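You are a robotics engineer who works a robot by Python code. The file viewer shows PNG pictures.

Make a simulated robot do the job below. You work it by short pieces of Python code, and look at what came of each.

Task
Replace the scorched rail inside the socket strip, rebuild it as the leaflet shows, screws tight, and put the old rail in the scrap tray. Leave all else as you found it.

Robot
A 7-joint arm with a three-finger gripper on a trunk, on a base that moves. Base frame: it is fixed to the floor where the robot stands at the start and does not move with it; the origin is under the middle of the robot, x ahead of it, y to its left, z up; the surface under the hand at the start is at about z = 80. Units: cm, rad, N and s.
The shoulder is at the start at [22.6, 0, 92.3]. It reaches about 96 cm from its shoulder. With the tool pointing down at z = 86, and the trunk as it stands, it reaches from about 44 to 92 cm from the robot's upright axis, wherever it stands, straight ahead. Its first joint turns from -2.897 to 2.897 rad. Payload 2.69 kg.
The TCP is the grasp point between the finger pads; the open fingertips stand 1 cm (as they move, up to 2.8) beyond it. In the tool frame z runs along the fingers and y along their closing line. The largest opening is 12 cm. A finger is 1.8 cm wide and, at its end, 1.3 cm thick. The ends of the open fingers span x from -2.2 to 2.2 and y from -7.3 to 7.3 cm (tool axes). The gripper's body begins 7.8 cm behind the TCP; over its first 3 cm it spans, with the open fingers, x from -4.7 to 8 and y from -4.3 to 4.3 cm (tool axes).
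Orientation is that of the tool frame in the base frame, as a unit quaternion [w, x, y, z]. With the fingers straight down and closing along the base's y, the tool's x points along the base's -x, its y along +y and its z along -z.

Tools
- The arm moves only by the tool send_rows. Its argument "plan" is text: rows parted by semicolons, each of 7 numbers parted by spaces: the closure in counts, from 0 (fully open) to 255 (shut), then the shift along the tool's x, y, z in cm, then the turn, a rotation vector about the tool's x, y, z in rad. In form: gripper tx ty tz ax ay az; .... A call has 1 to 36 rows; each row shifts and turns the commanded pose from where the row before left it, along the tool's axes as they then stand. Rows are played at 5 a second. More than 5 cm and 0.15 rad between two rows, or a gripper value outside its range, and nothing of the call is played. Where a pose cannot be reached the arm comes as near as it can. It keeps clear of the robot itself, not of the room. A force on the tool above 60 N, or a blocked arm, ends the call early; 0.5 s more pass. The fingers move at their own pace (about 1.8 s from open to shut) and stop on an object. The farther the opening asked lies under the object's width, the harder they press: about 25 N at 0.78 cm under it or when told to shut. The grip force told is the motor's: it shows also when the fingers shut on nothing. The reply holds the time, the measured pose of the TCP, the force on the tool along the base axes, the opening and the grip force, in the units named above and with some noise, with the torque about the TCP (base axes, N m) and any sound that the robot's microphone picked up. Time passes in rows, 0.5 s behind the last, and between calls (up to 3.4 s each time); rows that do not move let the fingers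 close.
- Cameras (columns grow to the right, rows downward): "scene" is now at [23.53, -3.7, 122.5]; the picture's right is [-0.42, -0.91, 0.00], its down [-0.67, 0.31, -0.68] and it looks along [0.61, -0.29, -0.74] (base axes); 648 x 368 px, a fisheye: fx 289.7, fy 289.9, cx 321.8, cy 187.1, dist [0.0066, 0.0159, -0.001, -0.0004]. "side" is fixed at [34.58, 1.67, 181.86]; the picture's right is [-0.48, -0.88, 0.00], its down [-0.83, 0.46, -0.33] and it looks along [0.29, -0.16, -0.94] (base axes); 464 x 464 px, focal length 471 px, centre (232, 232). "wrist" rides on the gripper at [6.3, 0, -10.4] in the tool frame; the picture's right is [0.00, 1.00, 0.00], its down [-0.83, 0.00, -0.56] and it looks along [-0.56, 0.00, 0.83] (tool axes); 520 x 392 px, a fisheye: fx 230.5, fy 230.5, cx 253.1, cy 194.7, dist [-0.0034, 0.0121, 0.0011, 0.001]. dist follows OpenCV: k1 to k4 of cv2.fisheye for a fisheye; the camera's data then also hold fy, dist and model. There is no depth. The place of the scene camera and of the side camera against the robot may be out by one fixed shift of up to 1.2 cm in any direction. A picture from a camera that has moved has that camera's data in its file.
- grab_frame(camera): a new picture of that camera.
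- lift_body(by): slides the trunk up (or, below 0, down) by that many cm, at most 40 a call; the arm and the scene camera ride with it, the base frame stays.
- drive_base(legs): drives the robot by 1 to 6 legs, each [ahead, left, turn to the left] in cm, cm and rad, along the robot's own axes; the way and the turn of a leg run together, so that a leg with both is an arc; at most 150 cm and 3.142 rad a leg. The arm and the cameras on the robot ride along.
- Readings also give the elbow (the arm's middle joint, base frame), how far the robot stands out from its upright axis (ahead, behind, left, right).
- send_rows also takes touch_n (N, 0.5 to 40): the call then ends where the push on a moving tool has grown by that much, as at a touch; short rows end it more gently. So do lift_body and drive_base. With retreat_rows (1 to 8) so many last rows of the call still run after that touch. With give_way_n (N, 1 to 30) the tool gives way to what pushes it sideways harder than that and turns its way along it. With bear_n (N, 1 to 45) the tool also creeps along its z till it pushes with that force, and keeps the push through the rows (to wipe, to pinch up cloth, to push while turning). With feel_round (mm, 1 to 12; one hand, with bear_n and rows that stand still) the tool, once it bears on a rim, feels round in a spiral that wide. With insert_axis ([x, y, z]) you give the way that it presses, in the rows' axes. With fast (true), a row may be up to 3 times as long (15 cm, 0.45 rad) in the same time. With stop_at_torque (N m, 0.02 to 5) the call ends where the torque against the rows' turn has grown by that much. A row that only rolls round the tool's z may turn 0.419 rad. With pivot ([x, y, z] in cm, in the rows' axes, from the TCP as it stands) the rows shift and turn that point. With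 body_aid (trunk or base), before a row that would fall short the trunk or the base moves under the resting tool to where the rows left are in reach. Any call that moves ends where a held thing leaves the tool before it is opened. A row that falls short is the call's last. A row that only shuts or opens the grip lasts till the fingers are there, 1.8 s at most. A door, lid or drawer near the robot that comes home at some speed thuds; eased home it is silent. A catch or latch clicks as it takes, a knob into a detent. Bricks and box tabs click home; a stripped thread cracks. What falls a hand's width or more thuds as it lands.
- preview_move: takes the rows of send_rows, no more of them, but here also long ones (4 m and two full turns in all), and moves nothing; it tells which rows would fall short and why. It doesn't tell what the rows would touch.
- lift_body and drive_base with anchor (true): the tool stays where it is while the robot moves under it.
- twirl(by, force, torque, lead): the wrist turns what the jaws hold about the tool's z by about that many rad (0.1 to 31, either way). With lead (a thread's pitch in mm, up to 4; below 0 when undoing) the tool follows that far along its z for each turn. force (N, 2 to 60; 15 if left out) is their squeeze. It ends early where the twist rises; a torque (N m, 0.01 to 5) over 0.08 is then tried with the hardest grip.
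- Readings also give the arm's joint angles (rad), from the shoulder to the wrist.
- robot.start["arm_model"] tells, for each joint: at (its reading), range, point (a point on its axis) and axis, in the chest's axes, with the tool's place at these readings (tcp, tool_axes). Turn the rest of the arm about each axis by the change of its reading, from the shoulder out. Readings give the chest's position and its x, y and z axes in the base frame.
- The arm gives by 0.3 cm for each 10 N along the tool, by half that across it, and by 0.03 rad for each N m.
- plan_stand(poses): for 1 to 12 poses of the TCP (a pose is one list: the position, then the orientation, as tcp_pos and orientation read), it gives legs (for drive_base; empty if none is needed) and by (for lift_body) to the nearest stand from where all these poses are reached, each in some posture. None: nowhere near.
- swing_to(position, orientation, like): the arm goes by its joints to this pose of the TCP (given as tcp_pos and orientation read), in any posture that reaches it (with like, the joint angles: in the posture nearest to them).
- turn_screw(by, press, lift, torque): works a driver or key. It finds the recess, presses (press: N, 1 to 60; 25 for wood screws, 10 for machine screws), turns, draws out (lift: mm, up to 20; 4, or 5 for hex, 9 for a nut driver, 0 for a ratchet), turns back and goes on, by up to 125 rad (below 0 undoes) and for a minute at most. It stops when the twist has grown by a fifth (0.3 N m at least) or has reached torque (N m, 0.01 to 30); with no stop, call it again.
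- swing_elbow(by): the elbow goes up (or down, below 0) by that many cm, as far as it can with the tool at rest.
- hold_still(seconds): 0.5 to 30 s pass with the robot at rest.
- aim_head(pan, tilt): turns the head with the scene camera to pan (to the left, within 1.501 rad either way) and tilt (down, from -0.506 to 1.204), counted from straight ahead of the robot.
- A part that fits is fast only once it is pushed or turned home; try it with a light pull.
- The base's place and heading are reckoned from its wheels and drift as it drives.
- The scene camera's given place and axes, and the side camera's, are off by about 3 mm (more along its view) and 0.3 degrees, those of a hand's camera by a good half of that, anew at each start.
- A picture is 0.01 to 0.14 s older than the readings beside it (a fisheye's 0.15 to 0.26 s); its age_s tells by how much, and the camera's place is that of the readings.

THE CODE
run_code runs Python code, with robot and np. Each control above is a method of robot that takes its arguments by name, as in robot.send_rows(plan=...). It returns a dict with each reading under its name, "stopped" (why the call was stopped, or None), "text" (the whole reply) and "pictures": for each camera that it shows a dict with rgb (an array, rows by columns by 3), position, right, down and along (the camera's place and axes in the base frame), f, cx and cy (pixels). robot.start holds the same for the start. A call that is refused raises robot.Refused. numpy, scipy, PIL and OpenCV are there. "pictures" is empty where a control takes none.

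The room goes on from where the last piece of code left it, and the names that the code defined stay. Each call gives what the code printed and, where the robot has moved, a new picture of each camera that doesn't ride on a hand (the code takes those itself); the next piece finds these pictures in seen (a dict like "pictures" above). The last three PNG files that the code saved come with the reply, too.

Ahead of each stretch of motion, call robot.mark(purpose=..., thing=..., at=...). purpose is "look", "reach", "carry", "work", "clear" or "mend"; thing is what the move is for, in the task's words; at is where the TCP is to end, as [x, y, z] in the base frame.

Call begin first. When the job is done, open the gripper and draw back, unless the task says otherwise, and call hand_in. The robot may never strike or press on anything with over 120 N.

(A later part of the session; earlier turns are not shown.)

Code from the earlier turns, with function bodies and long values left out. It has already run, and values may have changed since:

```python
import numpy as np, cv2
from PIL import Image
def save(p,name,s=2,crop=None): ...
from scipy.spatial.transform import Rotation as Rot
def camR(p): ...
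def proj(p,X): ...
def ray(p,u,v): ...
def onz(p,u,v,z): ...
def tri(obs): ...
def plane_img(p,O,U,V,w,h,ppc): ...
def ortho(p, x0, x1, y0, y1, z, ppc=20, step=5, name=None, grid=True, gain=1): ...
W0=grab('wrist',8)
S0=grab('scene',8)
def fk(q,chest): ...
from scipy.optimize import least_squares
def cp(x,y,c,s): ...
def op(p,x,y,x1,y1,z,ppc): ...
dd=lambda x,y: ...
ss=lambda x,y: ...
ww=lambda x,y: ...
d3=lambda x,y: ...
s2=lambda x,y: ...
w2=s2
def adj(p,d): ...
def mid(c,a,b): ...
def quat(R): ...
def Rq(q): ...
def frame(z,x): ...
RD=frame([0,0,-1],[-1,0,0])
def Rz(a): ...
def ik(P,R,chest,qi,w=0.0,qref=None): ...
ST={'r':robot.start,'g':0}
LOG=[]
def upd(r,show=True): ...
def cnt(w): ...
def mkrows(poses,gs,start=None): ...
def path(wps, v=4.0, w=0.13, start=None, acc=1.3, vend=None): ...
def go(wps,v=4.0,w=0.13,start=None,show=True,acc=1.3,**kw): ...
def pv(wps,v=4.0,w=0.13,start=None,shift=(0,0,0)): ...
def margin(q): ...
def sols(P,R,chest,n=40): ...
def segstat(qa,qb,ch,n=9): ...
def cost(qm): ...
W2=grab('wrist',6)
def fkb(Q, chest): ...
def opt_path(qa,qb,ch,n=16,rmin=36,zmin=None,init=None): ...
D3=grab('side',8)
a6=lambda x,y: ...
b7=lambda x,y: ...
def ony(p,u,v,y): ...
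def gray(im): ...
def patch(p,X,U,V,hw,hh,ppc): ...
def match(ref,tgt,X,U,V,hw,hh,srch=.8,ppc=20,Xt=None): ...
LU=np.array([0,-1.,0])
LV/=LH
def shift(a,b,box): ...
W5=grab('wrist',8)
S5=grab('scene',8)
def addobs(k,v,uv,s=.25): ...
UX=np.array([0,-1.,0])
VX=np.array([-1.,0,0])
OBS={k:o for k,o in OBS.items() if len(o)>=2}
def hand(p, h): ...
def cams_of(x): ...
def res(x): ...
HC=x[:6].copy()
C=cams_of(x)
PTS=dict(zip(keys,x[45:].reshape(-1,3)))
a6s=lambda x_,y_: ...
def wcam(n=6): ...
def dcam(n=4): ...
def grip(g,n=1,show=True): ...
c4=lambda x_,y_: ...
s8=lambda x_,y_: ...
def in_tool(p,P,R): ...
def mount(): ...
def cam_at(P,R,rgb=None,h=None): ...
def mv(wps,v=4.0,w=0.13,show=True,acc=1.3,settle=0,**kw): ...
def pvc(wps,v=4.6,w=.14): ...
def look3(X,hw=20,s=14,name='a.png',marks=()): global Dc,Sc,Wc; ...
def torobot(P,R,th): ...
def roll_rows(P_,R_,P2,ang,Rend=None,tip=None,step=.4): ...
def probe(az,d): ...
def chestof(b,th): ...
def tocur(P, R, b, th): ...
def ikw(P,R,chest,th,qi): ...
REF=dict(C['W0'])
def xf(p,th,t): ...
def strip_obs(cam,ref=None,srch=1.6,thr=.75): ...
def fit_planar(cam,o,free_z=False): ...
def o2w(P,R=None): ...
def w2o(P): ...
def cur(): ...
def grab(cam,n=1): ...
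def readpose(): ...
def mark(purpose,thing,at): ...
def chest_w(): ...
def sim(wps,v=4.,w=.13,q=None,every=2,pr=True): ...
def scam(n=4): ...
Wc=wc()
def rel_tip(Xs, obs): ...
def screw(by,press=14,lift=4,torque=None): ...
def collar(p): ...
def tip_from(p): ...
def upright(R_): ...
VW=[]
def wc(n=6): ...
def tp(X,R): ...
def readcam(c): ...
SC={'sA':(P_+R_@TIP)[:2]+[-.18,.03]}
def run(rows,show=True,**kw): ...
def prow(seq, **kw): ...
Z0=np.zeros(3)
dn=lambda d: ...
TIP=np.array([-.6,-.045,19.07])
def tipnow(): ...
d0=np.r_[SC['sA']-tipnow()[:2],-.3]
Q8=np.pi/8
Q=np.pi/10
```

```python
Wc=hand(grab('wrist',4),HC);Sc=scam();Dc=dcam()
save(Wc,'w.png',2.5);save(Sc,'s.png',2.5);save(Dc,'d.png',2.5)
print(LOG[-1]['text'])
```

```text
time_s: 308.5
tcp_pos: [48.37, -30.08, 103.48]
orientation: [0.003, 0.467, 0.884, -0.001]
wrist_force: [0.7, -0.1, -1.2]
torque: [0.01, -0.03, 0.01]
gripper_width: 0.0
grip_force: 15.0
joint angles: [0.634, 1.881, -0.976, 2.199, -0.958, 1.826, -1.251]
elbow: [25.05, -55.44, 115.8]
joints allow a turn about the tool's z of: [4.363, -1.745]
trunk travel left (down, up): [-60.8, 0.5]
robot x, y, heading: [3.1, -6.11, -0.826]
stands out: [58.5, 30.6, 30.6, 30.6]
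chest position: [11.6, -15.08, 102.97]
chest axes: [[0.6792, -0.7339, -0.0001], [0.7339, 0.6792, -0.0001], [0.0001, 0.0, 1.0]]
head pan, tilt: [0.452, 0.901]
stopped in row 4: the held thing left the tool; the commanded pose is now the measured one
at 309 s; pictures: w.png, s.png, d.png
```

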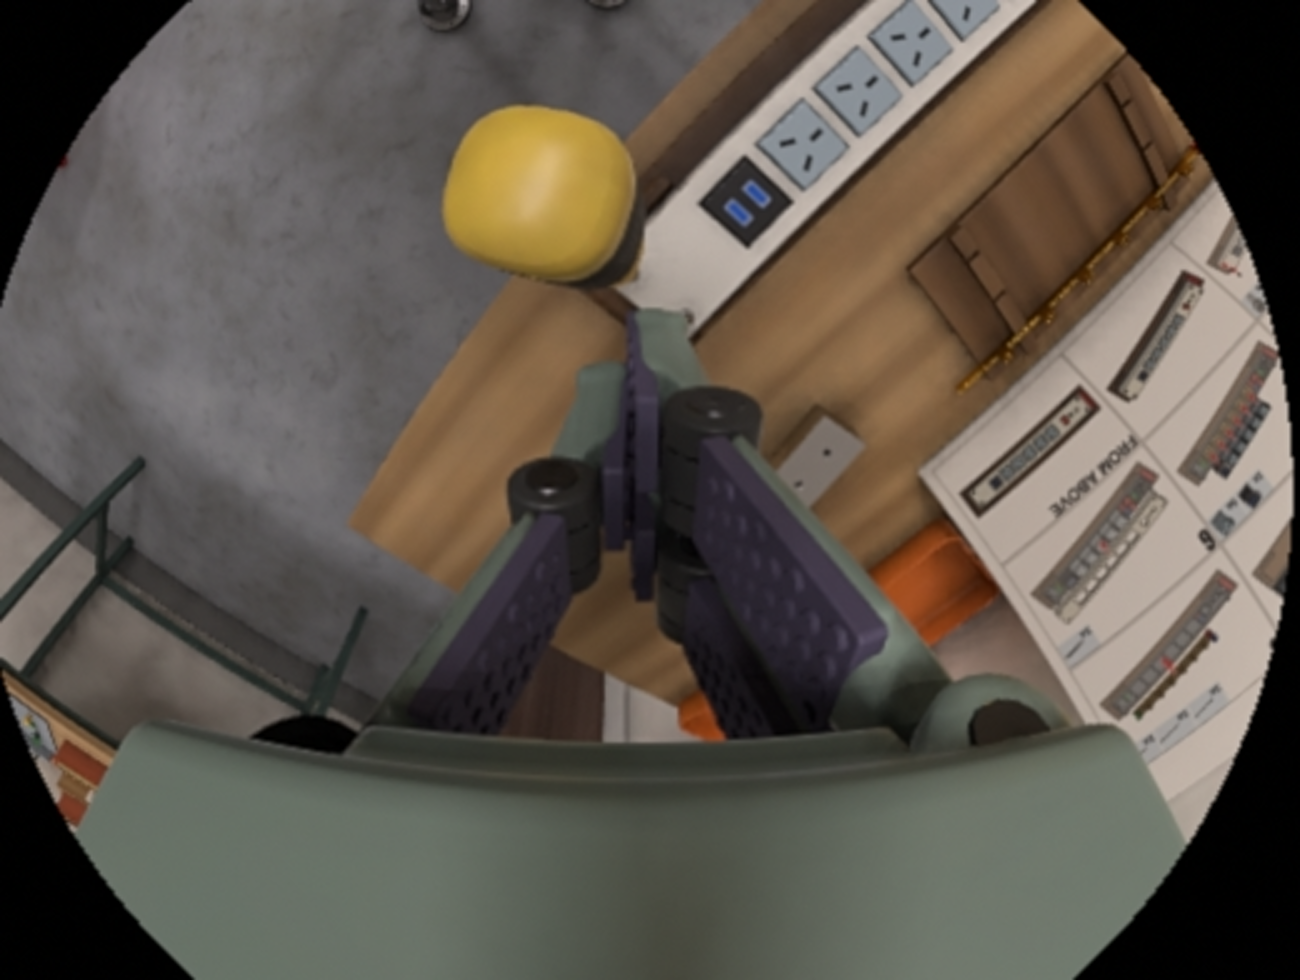

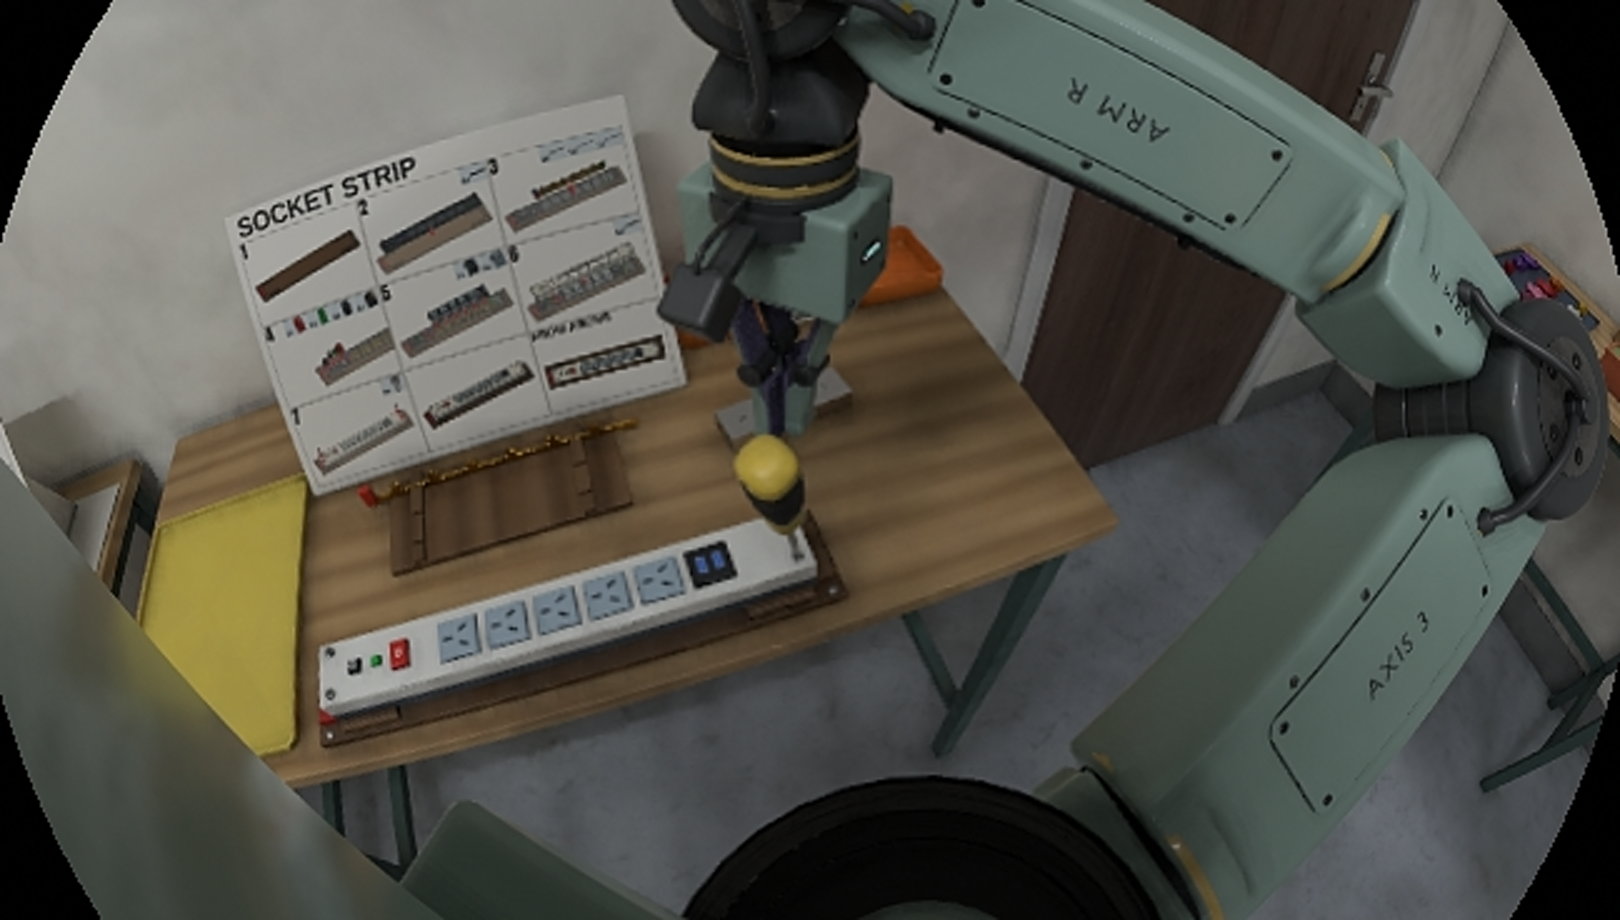

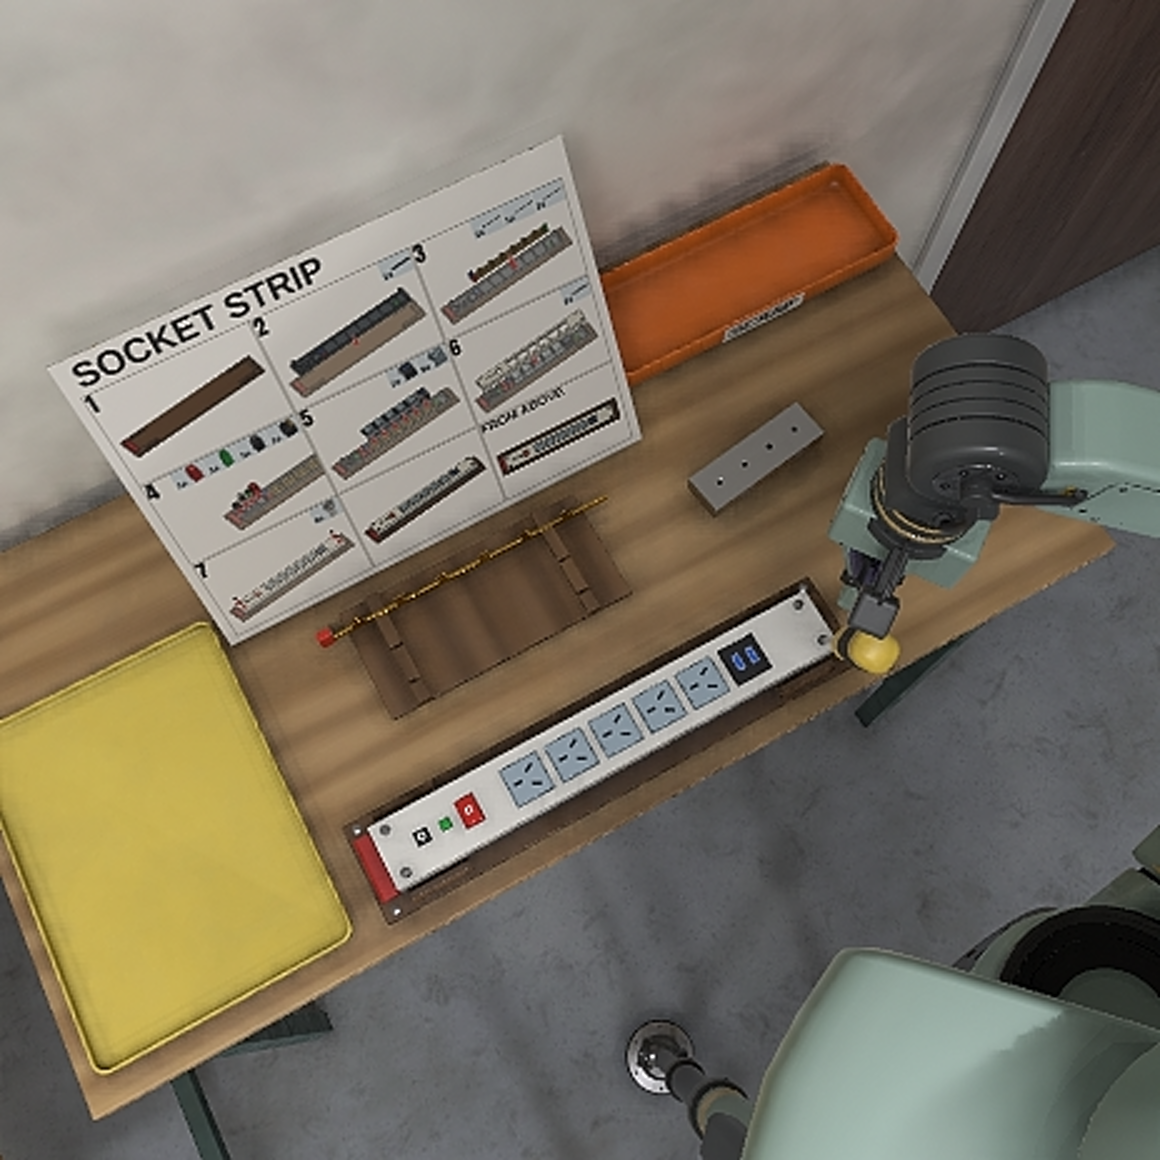

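```python
ST['C']=readpose();ST['g']=255;Wn=wc(8)
# ---- general bundle adjustment
def tcp_from_cam(p,P1,R1):
    m=mount();R2_=camR(p).T@camR(m);Rm=Rot.from_matrix(np.array([R1,R2_])).mean().as_matrix()
    return (P1+p['position']-Rm@m['position'])/2,Rm
BV={}
BV['W0']=dict(g=0,pose=tcp_from_cam(W0,np.array(robot.start['tcp_pos']),RD),rgb=W0['rgb'],sp=.06)
BV['W2']=dict(g=1,pose=tcp_from_cam(W2,np.array([55.9,-25.28,113.99]),RD),rgb=W2['rgb'],sp=.3)
BV['W5']=dict(g=1,pose=tcp_from_cam(W5,np.array([43.4,-56.58,90.02]),Rq([-0.106,0.802,0.146,0.569])),rgb=W5['rgb'],sp=.06)
for i,c in enumerate(VW):
    if i in (1,4,5): continue
    BV['V%d'%i]=dict(g=2,pose=readcam(c),rgb=c['rgb'],sp=.06)
print(list(BV))
OB2={k:{v:o for v,o in d.items() if v!='W1'} for k,d in OBS.items()}
for n_,b in BV.items():
    if b['g']!=2: continue
    c=cam_at(*b['pose'],b['rgb']);o=strip_obs(c,srch=1.0);v,e=fit_planar(c,o,True);c=xf(c,v[0],np.r_[v[1:4]])
    def free(uv): return 25<uv[0]<495 and 15<uv[1]<280 and not (165<uv[0]<385 and uv[1]>115) and not(120<uv[0]<400 and uv[1]>215) and np.hypot(uv[0]-253,uv[1]-195)<235
    for i in range(8):
        X=PTS['m%d'%i];Y,s=match(REF,c,X,UX,VX,1.3,1.3,.5)
        if s>.8:
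            k='m%d'%i;X0_=onz(REF,*OBS[k]['W0'][0],X[2]);OB2[k][n_]=(proj(c,Y+X0_-X),.25)
    Dref=dict(C['D'])
    for k in OB2:
        if k[0]!='l': continue
        X=PTS[k];uv=proj(c,X)
        if free(uv):
            Y,s=match(Dref,c,X,LU,LV,2.6,1.6,1.3,10)
            if s>.8: OB2[k][n_]=(proj(c,Y),.4)
print({v:sum(v in o for o in OB2.values()) for v in list(BV)+['S0','S5','D']})
FING=[(5.99,[a6(*c) for c in [(489,398),(506,548),(340,645),(383,822),(1111,272),(1095,440),(1278,490),(1238,692),(1088,512),(1069,652),(1216,793),(1174,947)]]),
      (11.99,[w2(*c) for c in [(363,398),(380,462),(256,520),(286,597),(908,348),(895,415),(1030,457),(1003,540),(886,450),(871,508),(980,578),(949,643)]])]
def fing_pts(w,zt,L,dy,e1,e2):
    o=[]
    for y,lo,hi in ((-1,-.9,.9),(1,.4,2.2),(1,-2.2,-.4)):
        o+=[(hi-e1,y*(w/2+dy),zt),(lo+e1,y*(w/2+dy),zt),(hi-e2,y*(w/2+dy),zt-L),(lo+e2,y*(w/2+dy),zt-L)]
    return np.array(o)
keys=[k for k in OB2 if len(OB2[k])>=2];bn=list(BV);vn=bn+['S0','S5','D']
idx={v:[i for i,k in enumerate(keys) if v in OB2[k]] for v in vn}
UVs={v:np.array([OB2[keys[i]][v][0] for i in idx[v]]) for v in vn};SG={v:np.array([OB2[keys[i]][v][1] for i in idx[v]]) for v in vn}
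NP=6+3+3+6+6+6+6*len(bn)
def cams2(x):
    h=x[:6];G=[(x[6],np.r_[x[7:9],0]),(x[9],np.r_[x[10:12],0]),(0,np.zeros(3))];Cc={}
    for i,v in enumerate(bn):
        d=x[30+6*i:36+6*i];P,R=BV[v]['pose'];Cc[v]=xf(cam_at(P+d[:3],Rot.from_rotvec(d[3:]).as_matrix()@R,BV[v]['rgb'],h),*G[BV[v]['g']])
    Cc['S0']=xf(adj(S0,x[12:18]),*G[0]);Cc['S5']=xf(adj(S5,x[12:18]),*G[1]);Cc['D']=adj(D3,x[18:24]);return Cc
pri=np.r_[[.25]*3,[.004]*3,.02,1,1,.02,1,1,[.7]*3,[.005]*3,[.7]*3,[.005]*3,.1,1,1,.08,.1,.15,np.concatenate([[BV[v]['sp']]*3+[.002]*3 for v in bn])]
def res(x):
    Cc=cams2(x);X=x[NP:].reshape(-1,3);m=hand(mount(),x[:6]);f=x[24:30]
    r=[((proj(Cc[v],X[idx[v]])-UVs[v])/SG[v][:,None]).ravel() for v in vn]+[x[:NP]/pri]
    for (w,uv),zt in zip(FING,(2.5+f[1],1.0+f[0])): r.append((proj(m,fing_pts(w,zt,5+f[2],f[3],f[4],f[5]))-np.array(uv)).ravel()/.7)
    r.append([(x[6]-x[9])/.004,(x[7]-x[10])/.3,(x[8]-x[11])/.3])
    return np.concatenate(r)
sol=least_squares(res,np.r_[np.zeros(NP),np.array([PTS[k] for k in keys]).ravel()],loss='soft_l1',x_scale=np.r_[pri,np.ones(3*len(keys))*.3],max_nfev=30)
x=sol.x;sd_=np.sqrt(np.diag(np.linalg.inv(sol.jac.T@sol.jac)))
print('rms',np.std(sol.fun),'hand',x[:6].round(4),sd_[:6].round(4),'\ngroups',x[6:12],'\nscene',x[12:18],'side',x[18:24],'fingers',x[24:30]);print((x[30:NP].reshape(-1,6)*[1,1,1,1e3,1e3,1e3]).round(2))
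print(hand(mount(),x[:6])['position'])
for k,X,s_ in zip(keys,x[NP:].reshape(-1,3),sd_[NP:].reshape(-1,3)):
    if k[0]!='l': print(k,X,s_.round(2))
```

```text
['W0', 'W2', 'W5', 'V0', 'V2', 'V3', 'V6']
{'W0': 26, 'W2': 23, 'W5': 20, 'V0': 9, 'V2': 8, 'V3': 13, 'V6': 12, 'S0': 32, 'S5': 28, 'D': 41}
rms 1.8674944898728556 hand [ 0.035  0.249  0.317 -0.002  0.001  0.   ] [0.024 0.069 0.117 0.001 0.001 0.002] 
groups [-0.007 -0.095  0.393 -0.007 -0.069  0.453] 
scene [-0.189 -0.363 -0.075  0.003  0.001 -0.003] side [-0.268  0.138 -0.859  0.003  0.002 -0.004] fingers [-0.105 -0.011 -0.266  0.176  0.036  0.071]
[[  0.02   0.01   0.02   0.14  -0.74   0.19]
 [ -0.03  -0.     0.16  -0.14  -0.39  -0.03]
 [ -0.01  -0.    -0.01  -0.03   0.42   0.26]
 [  0.07   0.01  -0.03  -1.52  -1.03 -10.51]
 [  0.01  -0.03   0.01  -0.08  -0.27  -7.84]
 [ -0.06   0.02   0.04   1.63   0.95  23.39]
 [ -0.01  -0.01  -0.05  -1.33   0.85  74.4 ]]
[  5.874   0.029 -10.275]
m0 [50.93   7.564 84.445] [0.21 0.13 0.12]
m1 [50.916  3.119 84.492] [0.19 0.12 0.12]
m2 [50.86  -2.275 84.735] [0.16 0.1  0.11]
m3 [50.837 -6.403 84.726] [0.14 0.09 0.11]
m4 [ 50.817 -10.522  84.721] [0.11 0.08 0.11]
m5 [ 50.798 -14.692  84.705] [0.09 0.07 0.11]
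m6 [ 50.783 -18.873  84.687] [0.08 0.06 0.11]
m7 [ 50.754 -23.053  84.686] [0.06 0.05 0.12]
tip [ 68.06  -46.7    80.678] [0.14 0.14 0.12]
sB [ 52.667 -29.638  84.516] [0.07 0.08 0.12]
sA [ 48.872 -29.621  84.511] [0.06 0.07 0.12]
jA [ 46.948 -31.865  81.002] [0.07 0.07 0.11]
jB [ 54.434 -32.061  80.916] [0.14 0.3  0.58]
h4 [ 67.872 -39.449  82.144] [0.12 0.14 0.12]
h3 [ 67.4   -36.475  82.034] [0.19 0.19 0.27]
h2 [ 67.046 -33.545  81.951] [0.19 0.18 0.27]
tc [ 44.136 -59.626  80.049] [0.18 0.11 0.15]
hh [ 50.185 -53.051  83.219] [0.15 0.09 0.11]
sC [49.001  9.928 84.444] [0.23 0.15 0.17]
sD [52.744  9.869 84.528] [0.23 0.15 0.17]
tag [70.935  7.32  82.15 ] [0.28 0.19 0.25]
rackR [ 61.673 -18.34   80.537] [0.17 0.12 0.27]
h1 [ 66.517 -30.578  82.055] [0.14 0.14 0.15]
at 309 s; pictures: none, as the robot has not moved
```

```python
for v in ('V3','V6'): pri[30+6*bn.index(v)+5]=.1
pri[30+6*bn.index('V6'):30+6*bn.index('V6')+5]=[.2,.2,.1,.006,.006]
sol=least_squares(res,sol.x,loss='soft_l1',x_scale=np.r_[pri,np.ones(3*len(keys))*.3],max_nfev=30)
x=sol.x;sd_=np.sqrt(np.diag(np.linalg.inv(sol.jac.T@sol.jac)))
print('rms',np.std(sol.fun),'hand',x[:6].round(4),sd_[:6].round(4),'\ngroups',x[6:12],'\nscene',x[12:18],'side',x[18:24],'fingers',x[24:30]);print((x[30:NP].reshape(-1,6)*[1,1,1,1e3,1e3,1e3]).round(2))
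print(hand(mount(),x[:6])['position'])
for k,X,s_ in zip(keys,x[NP:].reshape(-1,3),sd_[NP:].reshape(-1,3)):
    if k[0]!='l': print(k,X,s_.round(2))
Cc=cams2(x);Wv=Cc['V6'];Dv=adj(grab('side',6),x[18:24]);Sv=scam(6)
print('ages',Wn['age_s'],Sv['age_s'],Dv['age_s'])
save(Wv,'w.png',6,(160,20,290,140));save(Sv,'s.png',12,(280,160,340,235));save(Dv,'d.png',14,(315,230,375,280))
```

```text
rms 0.7936559702040475 hand [ 0.037  0.257  0.295 -0.003  0.001  0.001] [0.025 0.073 0.121 0.001 0.001 0.002] 
groups [ 0.002 -0.375 -0.043  0.002 -0.358  0.007] 
scene [-0.214 -0.344 -0.067  0.003  0.    -0.004] side [-0.504  0.088 -0.833  0.003  0.002  0.004] fingers [-0.123 -0.028 -0.263  0.178  0.036  0.071]
[[ 0.02  0.01  0.02 -0.21 -0.68  0.4 ]
 [-0.04 -0.    0.15 -0.45 -0.44  0.19]
 [-0.02 -0.   -0.01 -0.24  0.22  0.38]
 [ 0.05  0.02 -0.03 -1.78 -0.92 -1.42]
 [-0.01 -0.02  0.01  0.05  0.3   0.4 ]
 [-0.02  0.01  0.03  1.69  1.16 34.59]
 [-0.02 -0.03 -0.04 -1.44  1.42 84.83]]
[  5.879   0.031 -10.298]
m0 [50.593  7.604 84.435] [0.11 0.14 0.12]
m1 [50.617  3.156 84.483] [0.1  0.12 0.12]
m2 [50.608 -2.242 84.725] [0.08 0.11 0.12]
m3 [50.621 -6.372 84.717] [0.08 0.1  0.12]
m4 [ 50.633 -10.495  84.713] [0.07 0.09 0.12]
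m5 [ 50.649 -14.668  84.699] [0.07 0.07 0.12]
m6 [ 50.67  -18.852  84.683] [0.06 0.07 0.12]
m7 [ 50.677 -23.035  84.685] [0.06 0.06 0.12]
tip [ 68.184 -46.528  80.693] [0.11 0.1  0.12]
sB [ 52.645 -29.597  84.528] [0.07 0.08 0.12]
sA [ 48.849 -29.614  84.521] [0.07 0.08 0.12]
jA [ 46.944 -31.875  81.014] [0.07 0.08 0.11]
jB [ 54.436 -32.012  80.919] [0.14 0.3  0.58]
h4 [ 67.935 -39.279  82.158] [0.11 0.1  0.12]
h3 [ 67.429 -36.306  82.054] [0.19 0.16 0.27]
h2 [ 67.051 -33.378  81.971] [0.19 0.15 0.27]
tc [ 44.372 -59.665  80.067] [0.12 0.11 0.15]
hh [ 50.366 -53.038  83.231] [0.1  0.1  0.11]
sC [48.641  9.949 84.44 ] [0.12 0.16 0.17]
sD [52.385  9.922 84.525] [0.13 0.16 0.17]
tag [70.588  7.52  82.169] [0.21 0.16 0.25]
rackR [ 61.56  -18.224  80.539] [0.16 0.11 0.27]
h1 [ 66.504 -30.416  82.07 ] [0.14 0.11 0.15]
ages 0.241 0.245 0.042
at 309 s; pictures: w.png, s.png, d.png
```

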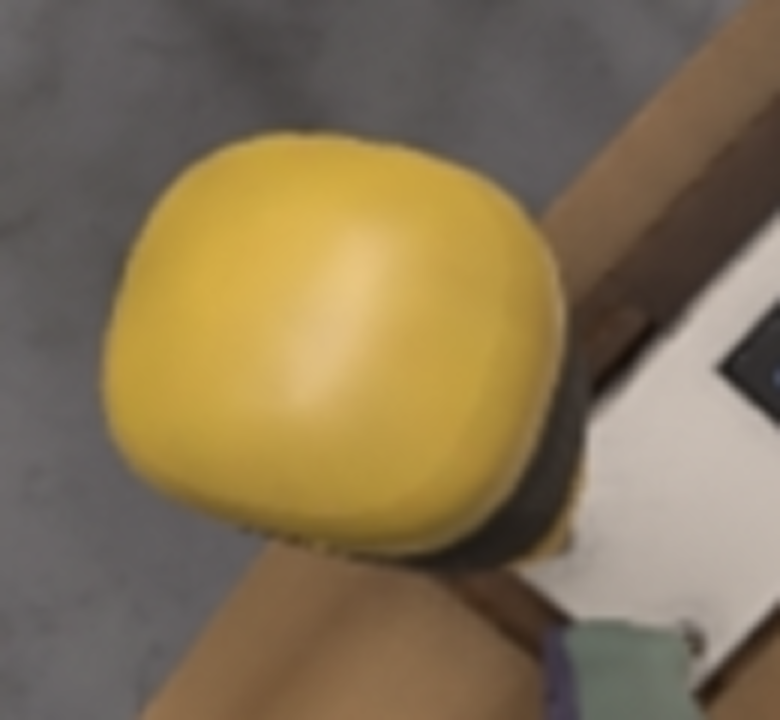

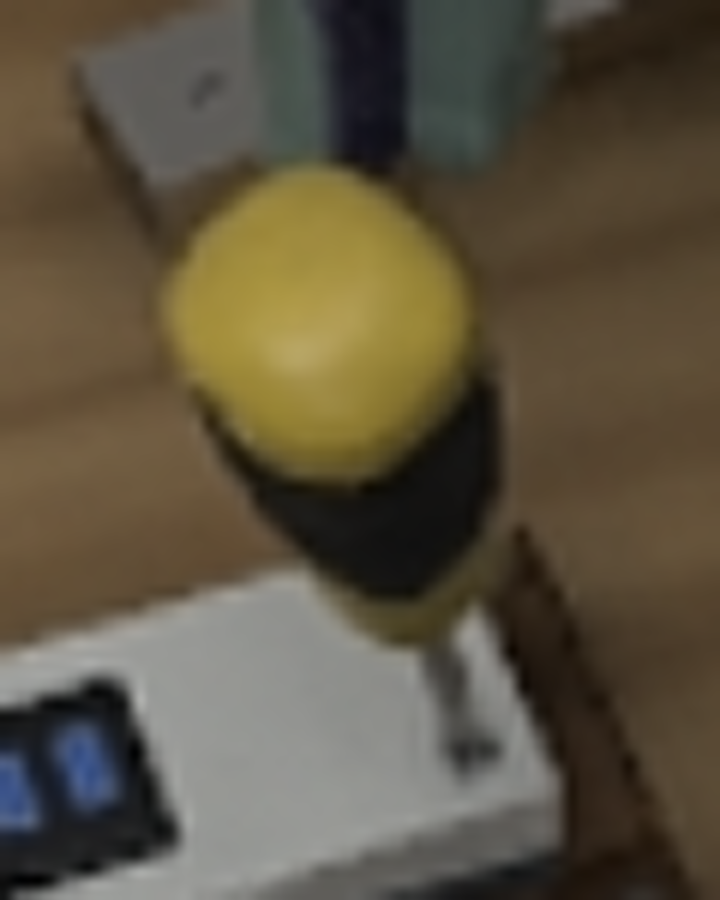

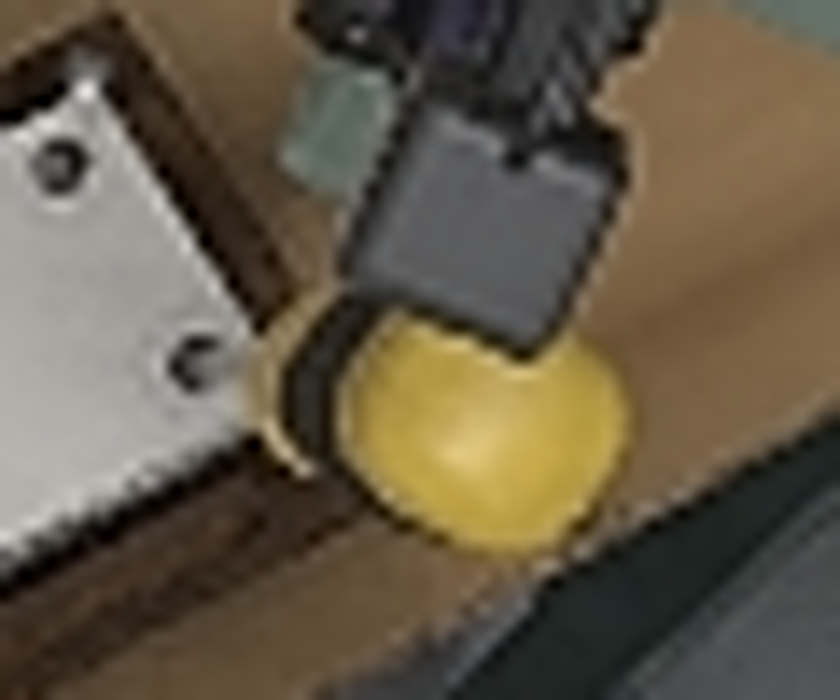

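```python
HC=x[:6].copy();SDc=x[18:24].copy();PTS=dict(zip(keys,x[NP:].reshape(-1,3)));C2=Cc
REF=dict(Cc['W0']);MOUNT0=mount();mount=lambda:MOUNT0
for i in range(8): PTS['m%d'%i]=onz(REF,*proj(REF,PTS['m%d'%i]),PTS['m%d'%i][2])
SCc=x[12:18].copy();S_=adj(grab('scene',6),np.r_[0,0,SCc[2],SCc[3:]]);o=strip_obs(S_,srch=1.2)[:7];v_,e_=fit_planar(S_,o);print(v_,e_,fit_planar(S_,o,True));SFIX=v_.copy()
Sv=scam(6)
ow=(Wv,*cp(335,343,(160,20),6));os_=(Sv,*cp(318,322,(280,160),12));od=(Dv,*cp(484,412,(315,230),14))
for o in ([ow,os_],[ow,od],[os_,od],[ow,os_,od]):
    X,r_=tri(o);print(X,r_,np.linalg.norm(X-PTS['sA']))
dome=X;tipX=PTS['sA']+[0,0,.3];axd=tipX-dome;print(np.linalg.norm(axd));axd/=np.linalg.norm(axd);print(axd,np.degrees(np.arccos(-axd[2])))
print('collar predicted',[ (proj(c,tipX-axd*11)-np.array(cr)+.5)*s for c,cr,s in ((Sv,(280,160),12),(Dv,(315,230),14))])
# outline of the dome against its axis
def outline(p,box):
    a=cv2.resize(p['rgb'][box[1]:box[3],box[0]:box[2]],None,fx=6,fy=6,interpolation=cv2.INTER_CUBIC).astype(float)
    m=((a[...,1]>a[...,2]*1.7)&(a[...,1]>a[...,0]*.72)&(a[...,0]>75)).astype(np.uint8)
    m=cv2.morphologyEx(m,cv2.MORPH_CLOSE,np.ones((5,5)));cs,_=cv2.findContours(m,cv2.RETR_EXTERNAL,cv2.CHAIN_APPROX_NONE);c=cv2.convexHull(max(cs,key=cv2.contourArea))[:,0]
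    return [cp(u,v,box,6) for u,v in c]
e1=np.cross(axd,[0,0,1]);e1/=np.linalg.norm(e1);e2=np.cross(axd,e1)
for p,box in ((Wv,(170,35,256,116)),(Sv,(290,170,324,202))):
    pts=[]
    for u,v in outline(p,box):
        d=ray(p,u,v);X=p['position']+d*((dome-p['position'])@axd)/(d@axd);pts.append([(X-dome)@e1,(X-dome)@e2])
    pts=np.array(pts);A=np.radians(np.arange(0,180,10));print(np.round([np.ptp(pts@[np.cos(a),np.sin(a)]) for a in A],2))
print(e1,e2,ST['C'])
```

```text
[-0.    -0.025 -0.21   0.   ] 0.16558546284378084 (array([-0.001, -0.179, -0.241,  0.266]), np.float64(0.04737123513937326))
[ 43.897 -26.272 103.103] [array([ 0.7, -0.7]), array([ 0.3, -0.1])] 19.518560230573875
[ 43.875 -26.312 103.333] [array([-1.1,  0.1]), array([-0.3, -0.1])] 19.736338289425333
[ 43.831 -26.287 103.241] [array([ 0.5, -0.4]), array([-0.4,  0.4])] 19.664072137141137
[ 43.872 -26.305 103.176] [array([-0.5, -0.3]), array([ 0.6, -0.4]), array([-0.5,  0.2])] 19.588281987931374
19.302803011847075
[ 0.258 -0.171 -0.951] 18.03593515281322
collar predicted [array([404.403, 545.552]), array([342.279, 392.632])]
[3.5  3.46 3.43 3.4  3.47 3.56 3.62 3.64 3.61 3.54 3.45 3.33 3.17 3.12 3.23 3.34 3.45 3.5 ]
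[3.61 3.62 3.52 3.57 3.65 3.73 3.72 3.64 3.49 3.46 3.38 3.31 3.22 3.27 3.38 3.5  3.52 3.53]
[-0.554 -0.833  0.   ] [-0.792  0.526 -0.31 ] (array([ 48.44 , -29.07 , 103.515]), array([[-0.584,  0.812,  0.005],
       [ 0.812,  0.584, -0.004],
       [-0.006,  0.002, -1.   ]]))
at 309 s; pictures: none, as the robot has not moved
```

```python
a_=np.radians(125);ey=-(np.cos(a_)*e1+np.sin(a_)*e2);Rl=frame(axd,np.cross(ey,axd));print(Rl)
Pgr=tipX-axd*17.3;Ppr=Pgr-axd*6.8
P_,R_=ST['C'];g3=cnt(6.5)
rv=Rot.from_matrix(R_.T@Rl).as_rotvec();print(rv,Ppr,Pgr)
wps=[(P_+[.6,-.6,4.5],R_,200),(np.array([47,-28,110]),R_@Rot.from_rotvec(rv*.35).as_matrix(),g3),(Ppr+[0,0,.5],R_@Rot.from_rotvec(rv*.93).as_matrix(),g3),(Ppr,Rl,g3)]
pvc(wps+[(Pgr,Rl,g3)])
q_,mt=sim(wps+[(Pgr,Rl,g3)],every=3)
poses,gs=path(wps,2.5,.13,ST['C'])
hp=np.array([tipX-axd*s for s in np.linspace(10,18.8,12)])
for (p,r_),g in zip(poses,gs):
    w_=12*(1-g/255);loc=(hp-p)@r_
    d=[np.linalg.norm(np.maximum(np.abs(loc-[0,s*(w_/2+.65),-2.5])-[2.2,.9,5.3],0),axis=1).min()-1.8 for s in (-1,1)]
    print(round(min(d),1),end=' ')
```

```text
[[ 0.908  0.331  0.258]
 [ 0.38  -0.909 -0.171]
 [ 0.178  0.254 -0.951]]
[-0.34  -0.105  1.804] [ 42.635 -25.482 107.737] [ 44.389 -26.648 101.271]
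19 rows: every row is in reach
[ 0.63  1.89 -0.96  2.17 -0.94  1.84 -1.26] e 0.00 elbow [ 26. -55. 116.] tcp [ 48.6 -29.2 104.5]
[ 0.67  1.98 -0.89  2.08 -0.88  1.85 -1.13] e 0.00 elbow [ 24. -54. 119.] tcp [ 48.7 -29.4 109.1]
[ 0.78  2.06 -0.83  2.14 -0.82  1.74 -0.78] e 0.00 elbow [ 21. -53. 122.] tcp [ 47.3 -28.2 110. ]
[ 0.92  2.13 -0.75  2.23 -0.78  1.63 -0.43] e 0.00 elbow [ 16. -51. 124.] tcp [ 45.5 -27.1 109.8]
[ 1.    2.16 -0.66  2.32 -0.77  1.58 -0.02] e 0.00 elbow [ 14. -50. 125.] tcp [ 43.6 -26.  109.1]
[ 0.98  2.16 -0.62  2.38 -0.8   1.6   0.44] e 0.00 elbow [ 14. -50. 125.] tcp [ 42.6 -25.5 108.2]
[ 0.95  2.15 -0.78  2.5  -0.94  1.48  0.61] e 0.00 elbow [ 16. -51. 125.] tcp [ 44.1 -26.5 102.2]
[ 0.95  2.15 -0.81  2.52 -0.97  1.46  0.62] e 0.00 elbow [ 16. -51. 125.] tcp [ 44.4 -26.6 101.3]
0.4 1.1 2.2 2.5 2.4 2.3 2.2 2.3 2.2 2.1 2.1 2.1 2.2 2.4 2.5 2.5 2.4 2.2 2.1
at 309 s; pictures: scene, side
```

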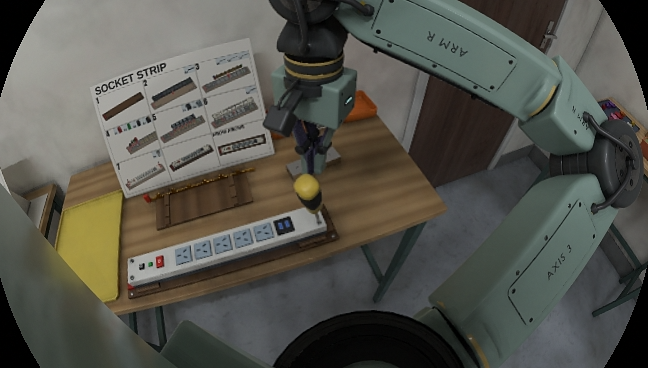

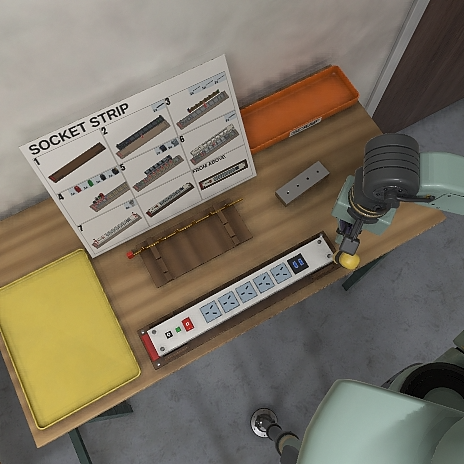

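```python
mark('mend','screwdriver that slipped from the grip',Pgr)
wps[0]=(P_+[.7,-.8,4.5],R_,235)
mv(wps,v=2.5,w=.13,settle=4)
Wc=wc();Sv=scam(6);Dv=dcam(6);Wr=cam_at(*readcam(Wc),Wc['rgb'])
def ann(p,pts,s,name,crop=None):
    a=p['rgb'];c=crop or (0,0,a.shape[1],a.shape[0]);a=cv2.resize(a[c[1]:c[3],c[0]:c[2]],None,fx=s,fy=s,interpolation=cv2.INTER_CUBIC)
    for M in pts:
        m=(proj(p,M)-c[:2]+.5)*s-.5;cv2.circle(a,(int(round(m[0])),int(round(m[1]))),2,(0,255,0),-1)
    Image.fromarray(a).save(name)
ann(Wr,[dome,tipX],6,'w.png',(150,70,360,230));ann(Sv,[dome,tipX],8,'s.png',(250,110,370,240))
```

```text
t 313.2 tcp [42.49, -26.48, 107.76] q [0.109, 0.973, 0.17, 0.115] F [0.4, 0.0, -0.3] T [0.02, 0.0, -0.02] w 6.5 gf 0.1 stop: None
    mean force: [0.16, 0.23, 0.46]
    joint angles: [0.857, 2.091, -0.634, 2.41, -0.86, 1.686, 0.667]
    joints allow a turn about the tool's z of: [2.269, -3.84]
    resid [-0.02 -0.09 -0.02] [ 4.  -6.1  0.3]
at 313 s; pictures: scene, side, w.png, s.png
```

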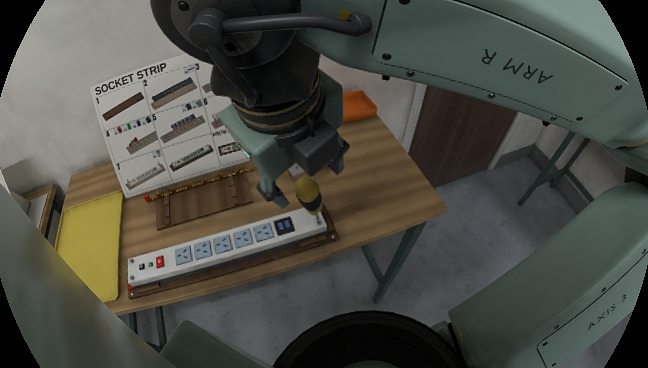

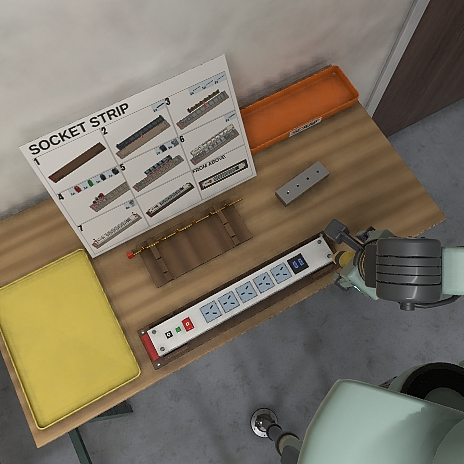

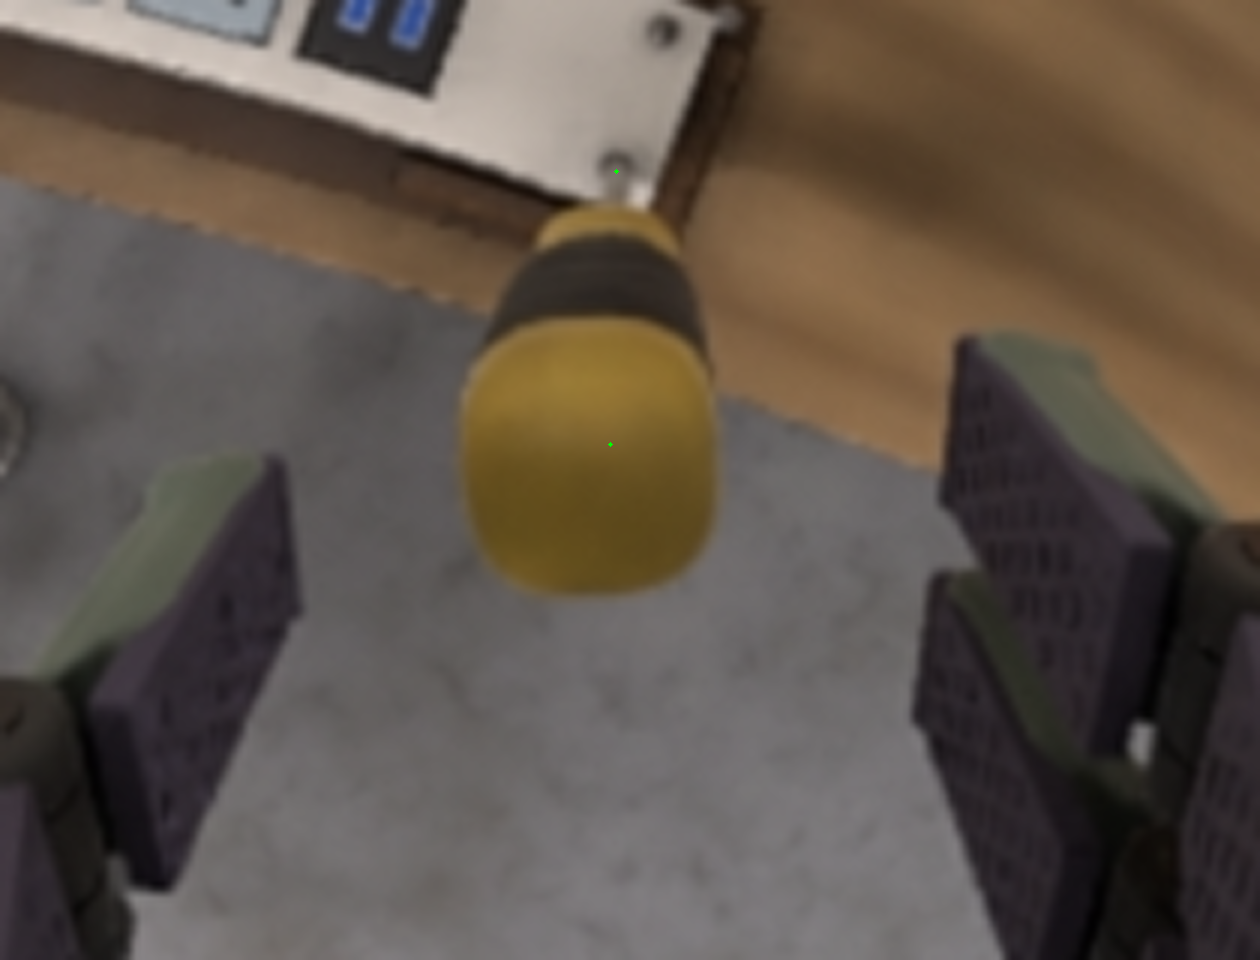

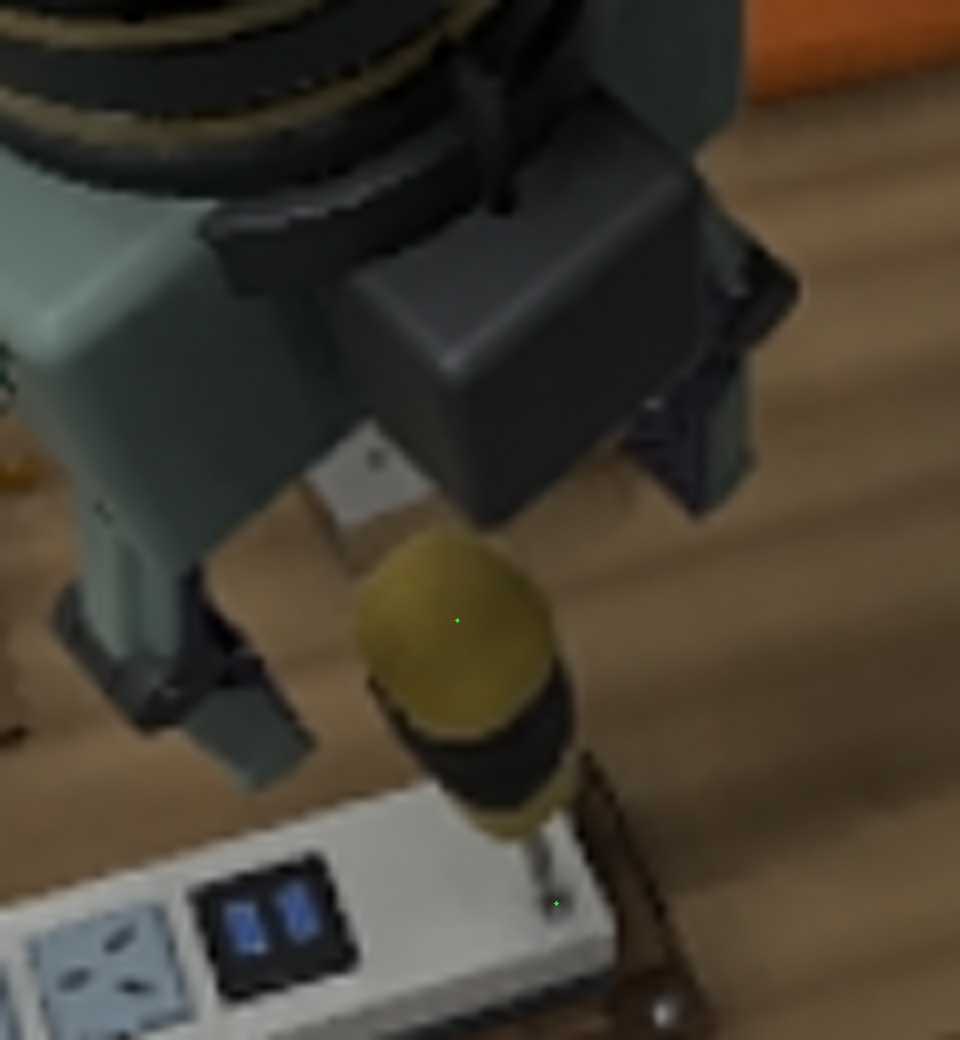

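```python
X,r_=tri([(Wr,*cp(591,456,(150,70),6)),(Sv,*cp(454,633,(250,110),8))]);print(X,r_,X-dome)
# hold the dome's distance from the tip, use mainly the hand camera
d=ray(Wr,*cp(591,456,(150,70),6));s=np.linspace(10,22,1201);Pts=Wr['position']+s[:,None]*d;X2=Pts[np.argmin(abs(np.linalg.norm(Pts-tipX,axis=1)-19.3))];print(X2,X2-dome)
dome2=X2+(X2-dome)*.3
axd2=tipX-dome2;axd2/=np.linalg.norm(axd2)
Rl2=frame(axd2,Rl[:,0]);Pgr=tipX-axd2*17.3
Pr,Rr=readcam(Wc);ST['C']=(Pr,Rr)
mv([(Pgr-axd2*3.5,Rl2,cnt(5.6)),(Pgr,Rl2,cnt(4.6))],v=2.8,acc=2.2)
grip(255,2)
Wc=wc();Sv=scam(6);save(Wc,'w.png',6,(150,70,360,250));save(Sv,'s.png',8,(250,110,370,240))
```

```text
[ 43.671 -26.168 103.121] [array([0.2, 0.1]), array([-0.1,  0.1])] [-0.202  0.136 -0.055]
[ 43.666 -26.159 103.091] [-0.206  0.146 -0.084]
t 314.4 tcp [43.97, -27.5, 101.11] q [0.117, 0.972, 0.171, 0.115] F [0.5, 0.6, -0.6] T [-0.04, 0.02, -0.01] w 4.58 gf 0.0 stop: None
    joint angles: [0.763, 1.983, -0.813, 2.541, -1.054, 1.653, 0.763]
    joints allow a turn about the tool's z of: [2.269, -3.84]
    resid [-0.02 -0.03 -0.05] [-0.8  4.7  0.3]
t 315.3 tcp [43.94, -27.49, 101.14] q [0.117, 0.971, 0.171, 0.114] F [-0.2, -0.1, 0.5] T [0.05, 0.01, 0.01] w 2.86 gf 24.7 stop: None
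    mean force: [-0.18, -0.1, 0.28]
    joint angles: [0.764, 1.984, -0.813, 2.541, -1.052, 1.653, 0.763]
    joints allow a turn about the tool's z of: [2.269, -3.84]
at 315 s; pictures: scene, side, w.png, s.png
```

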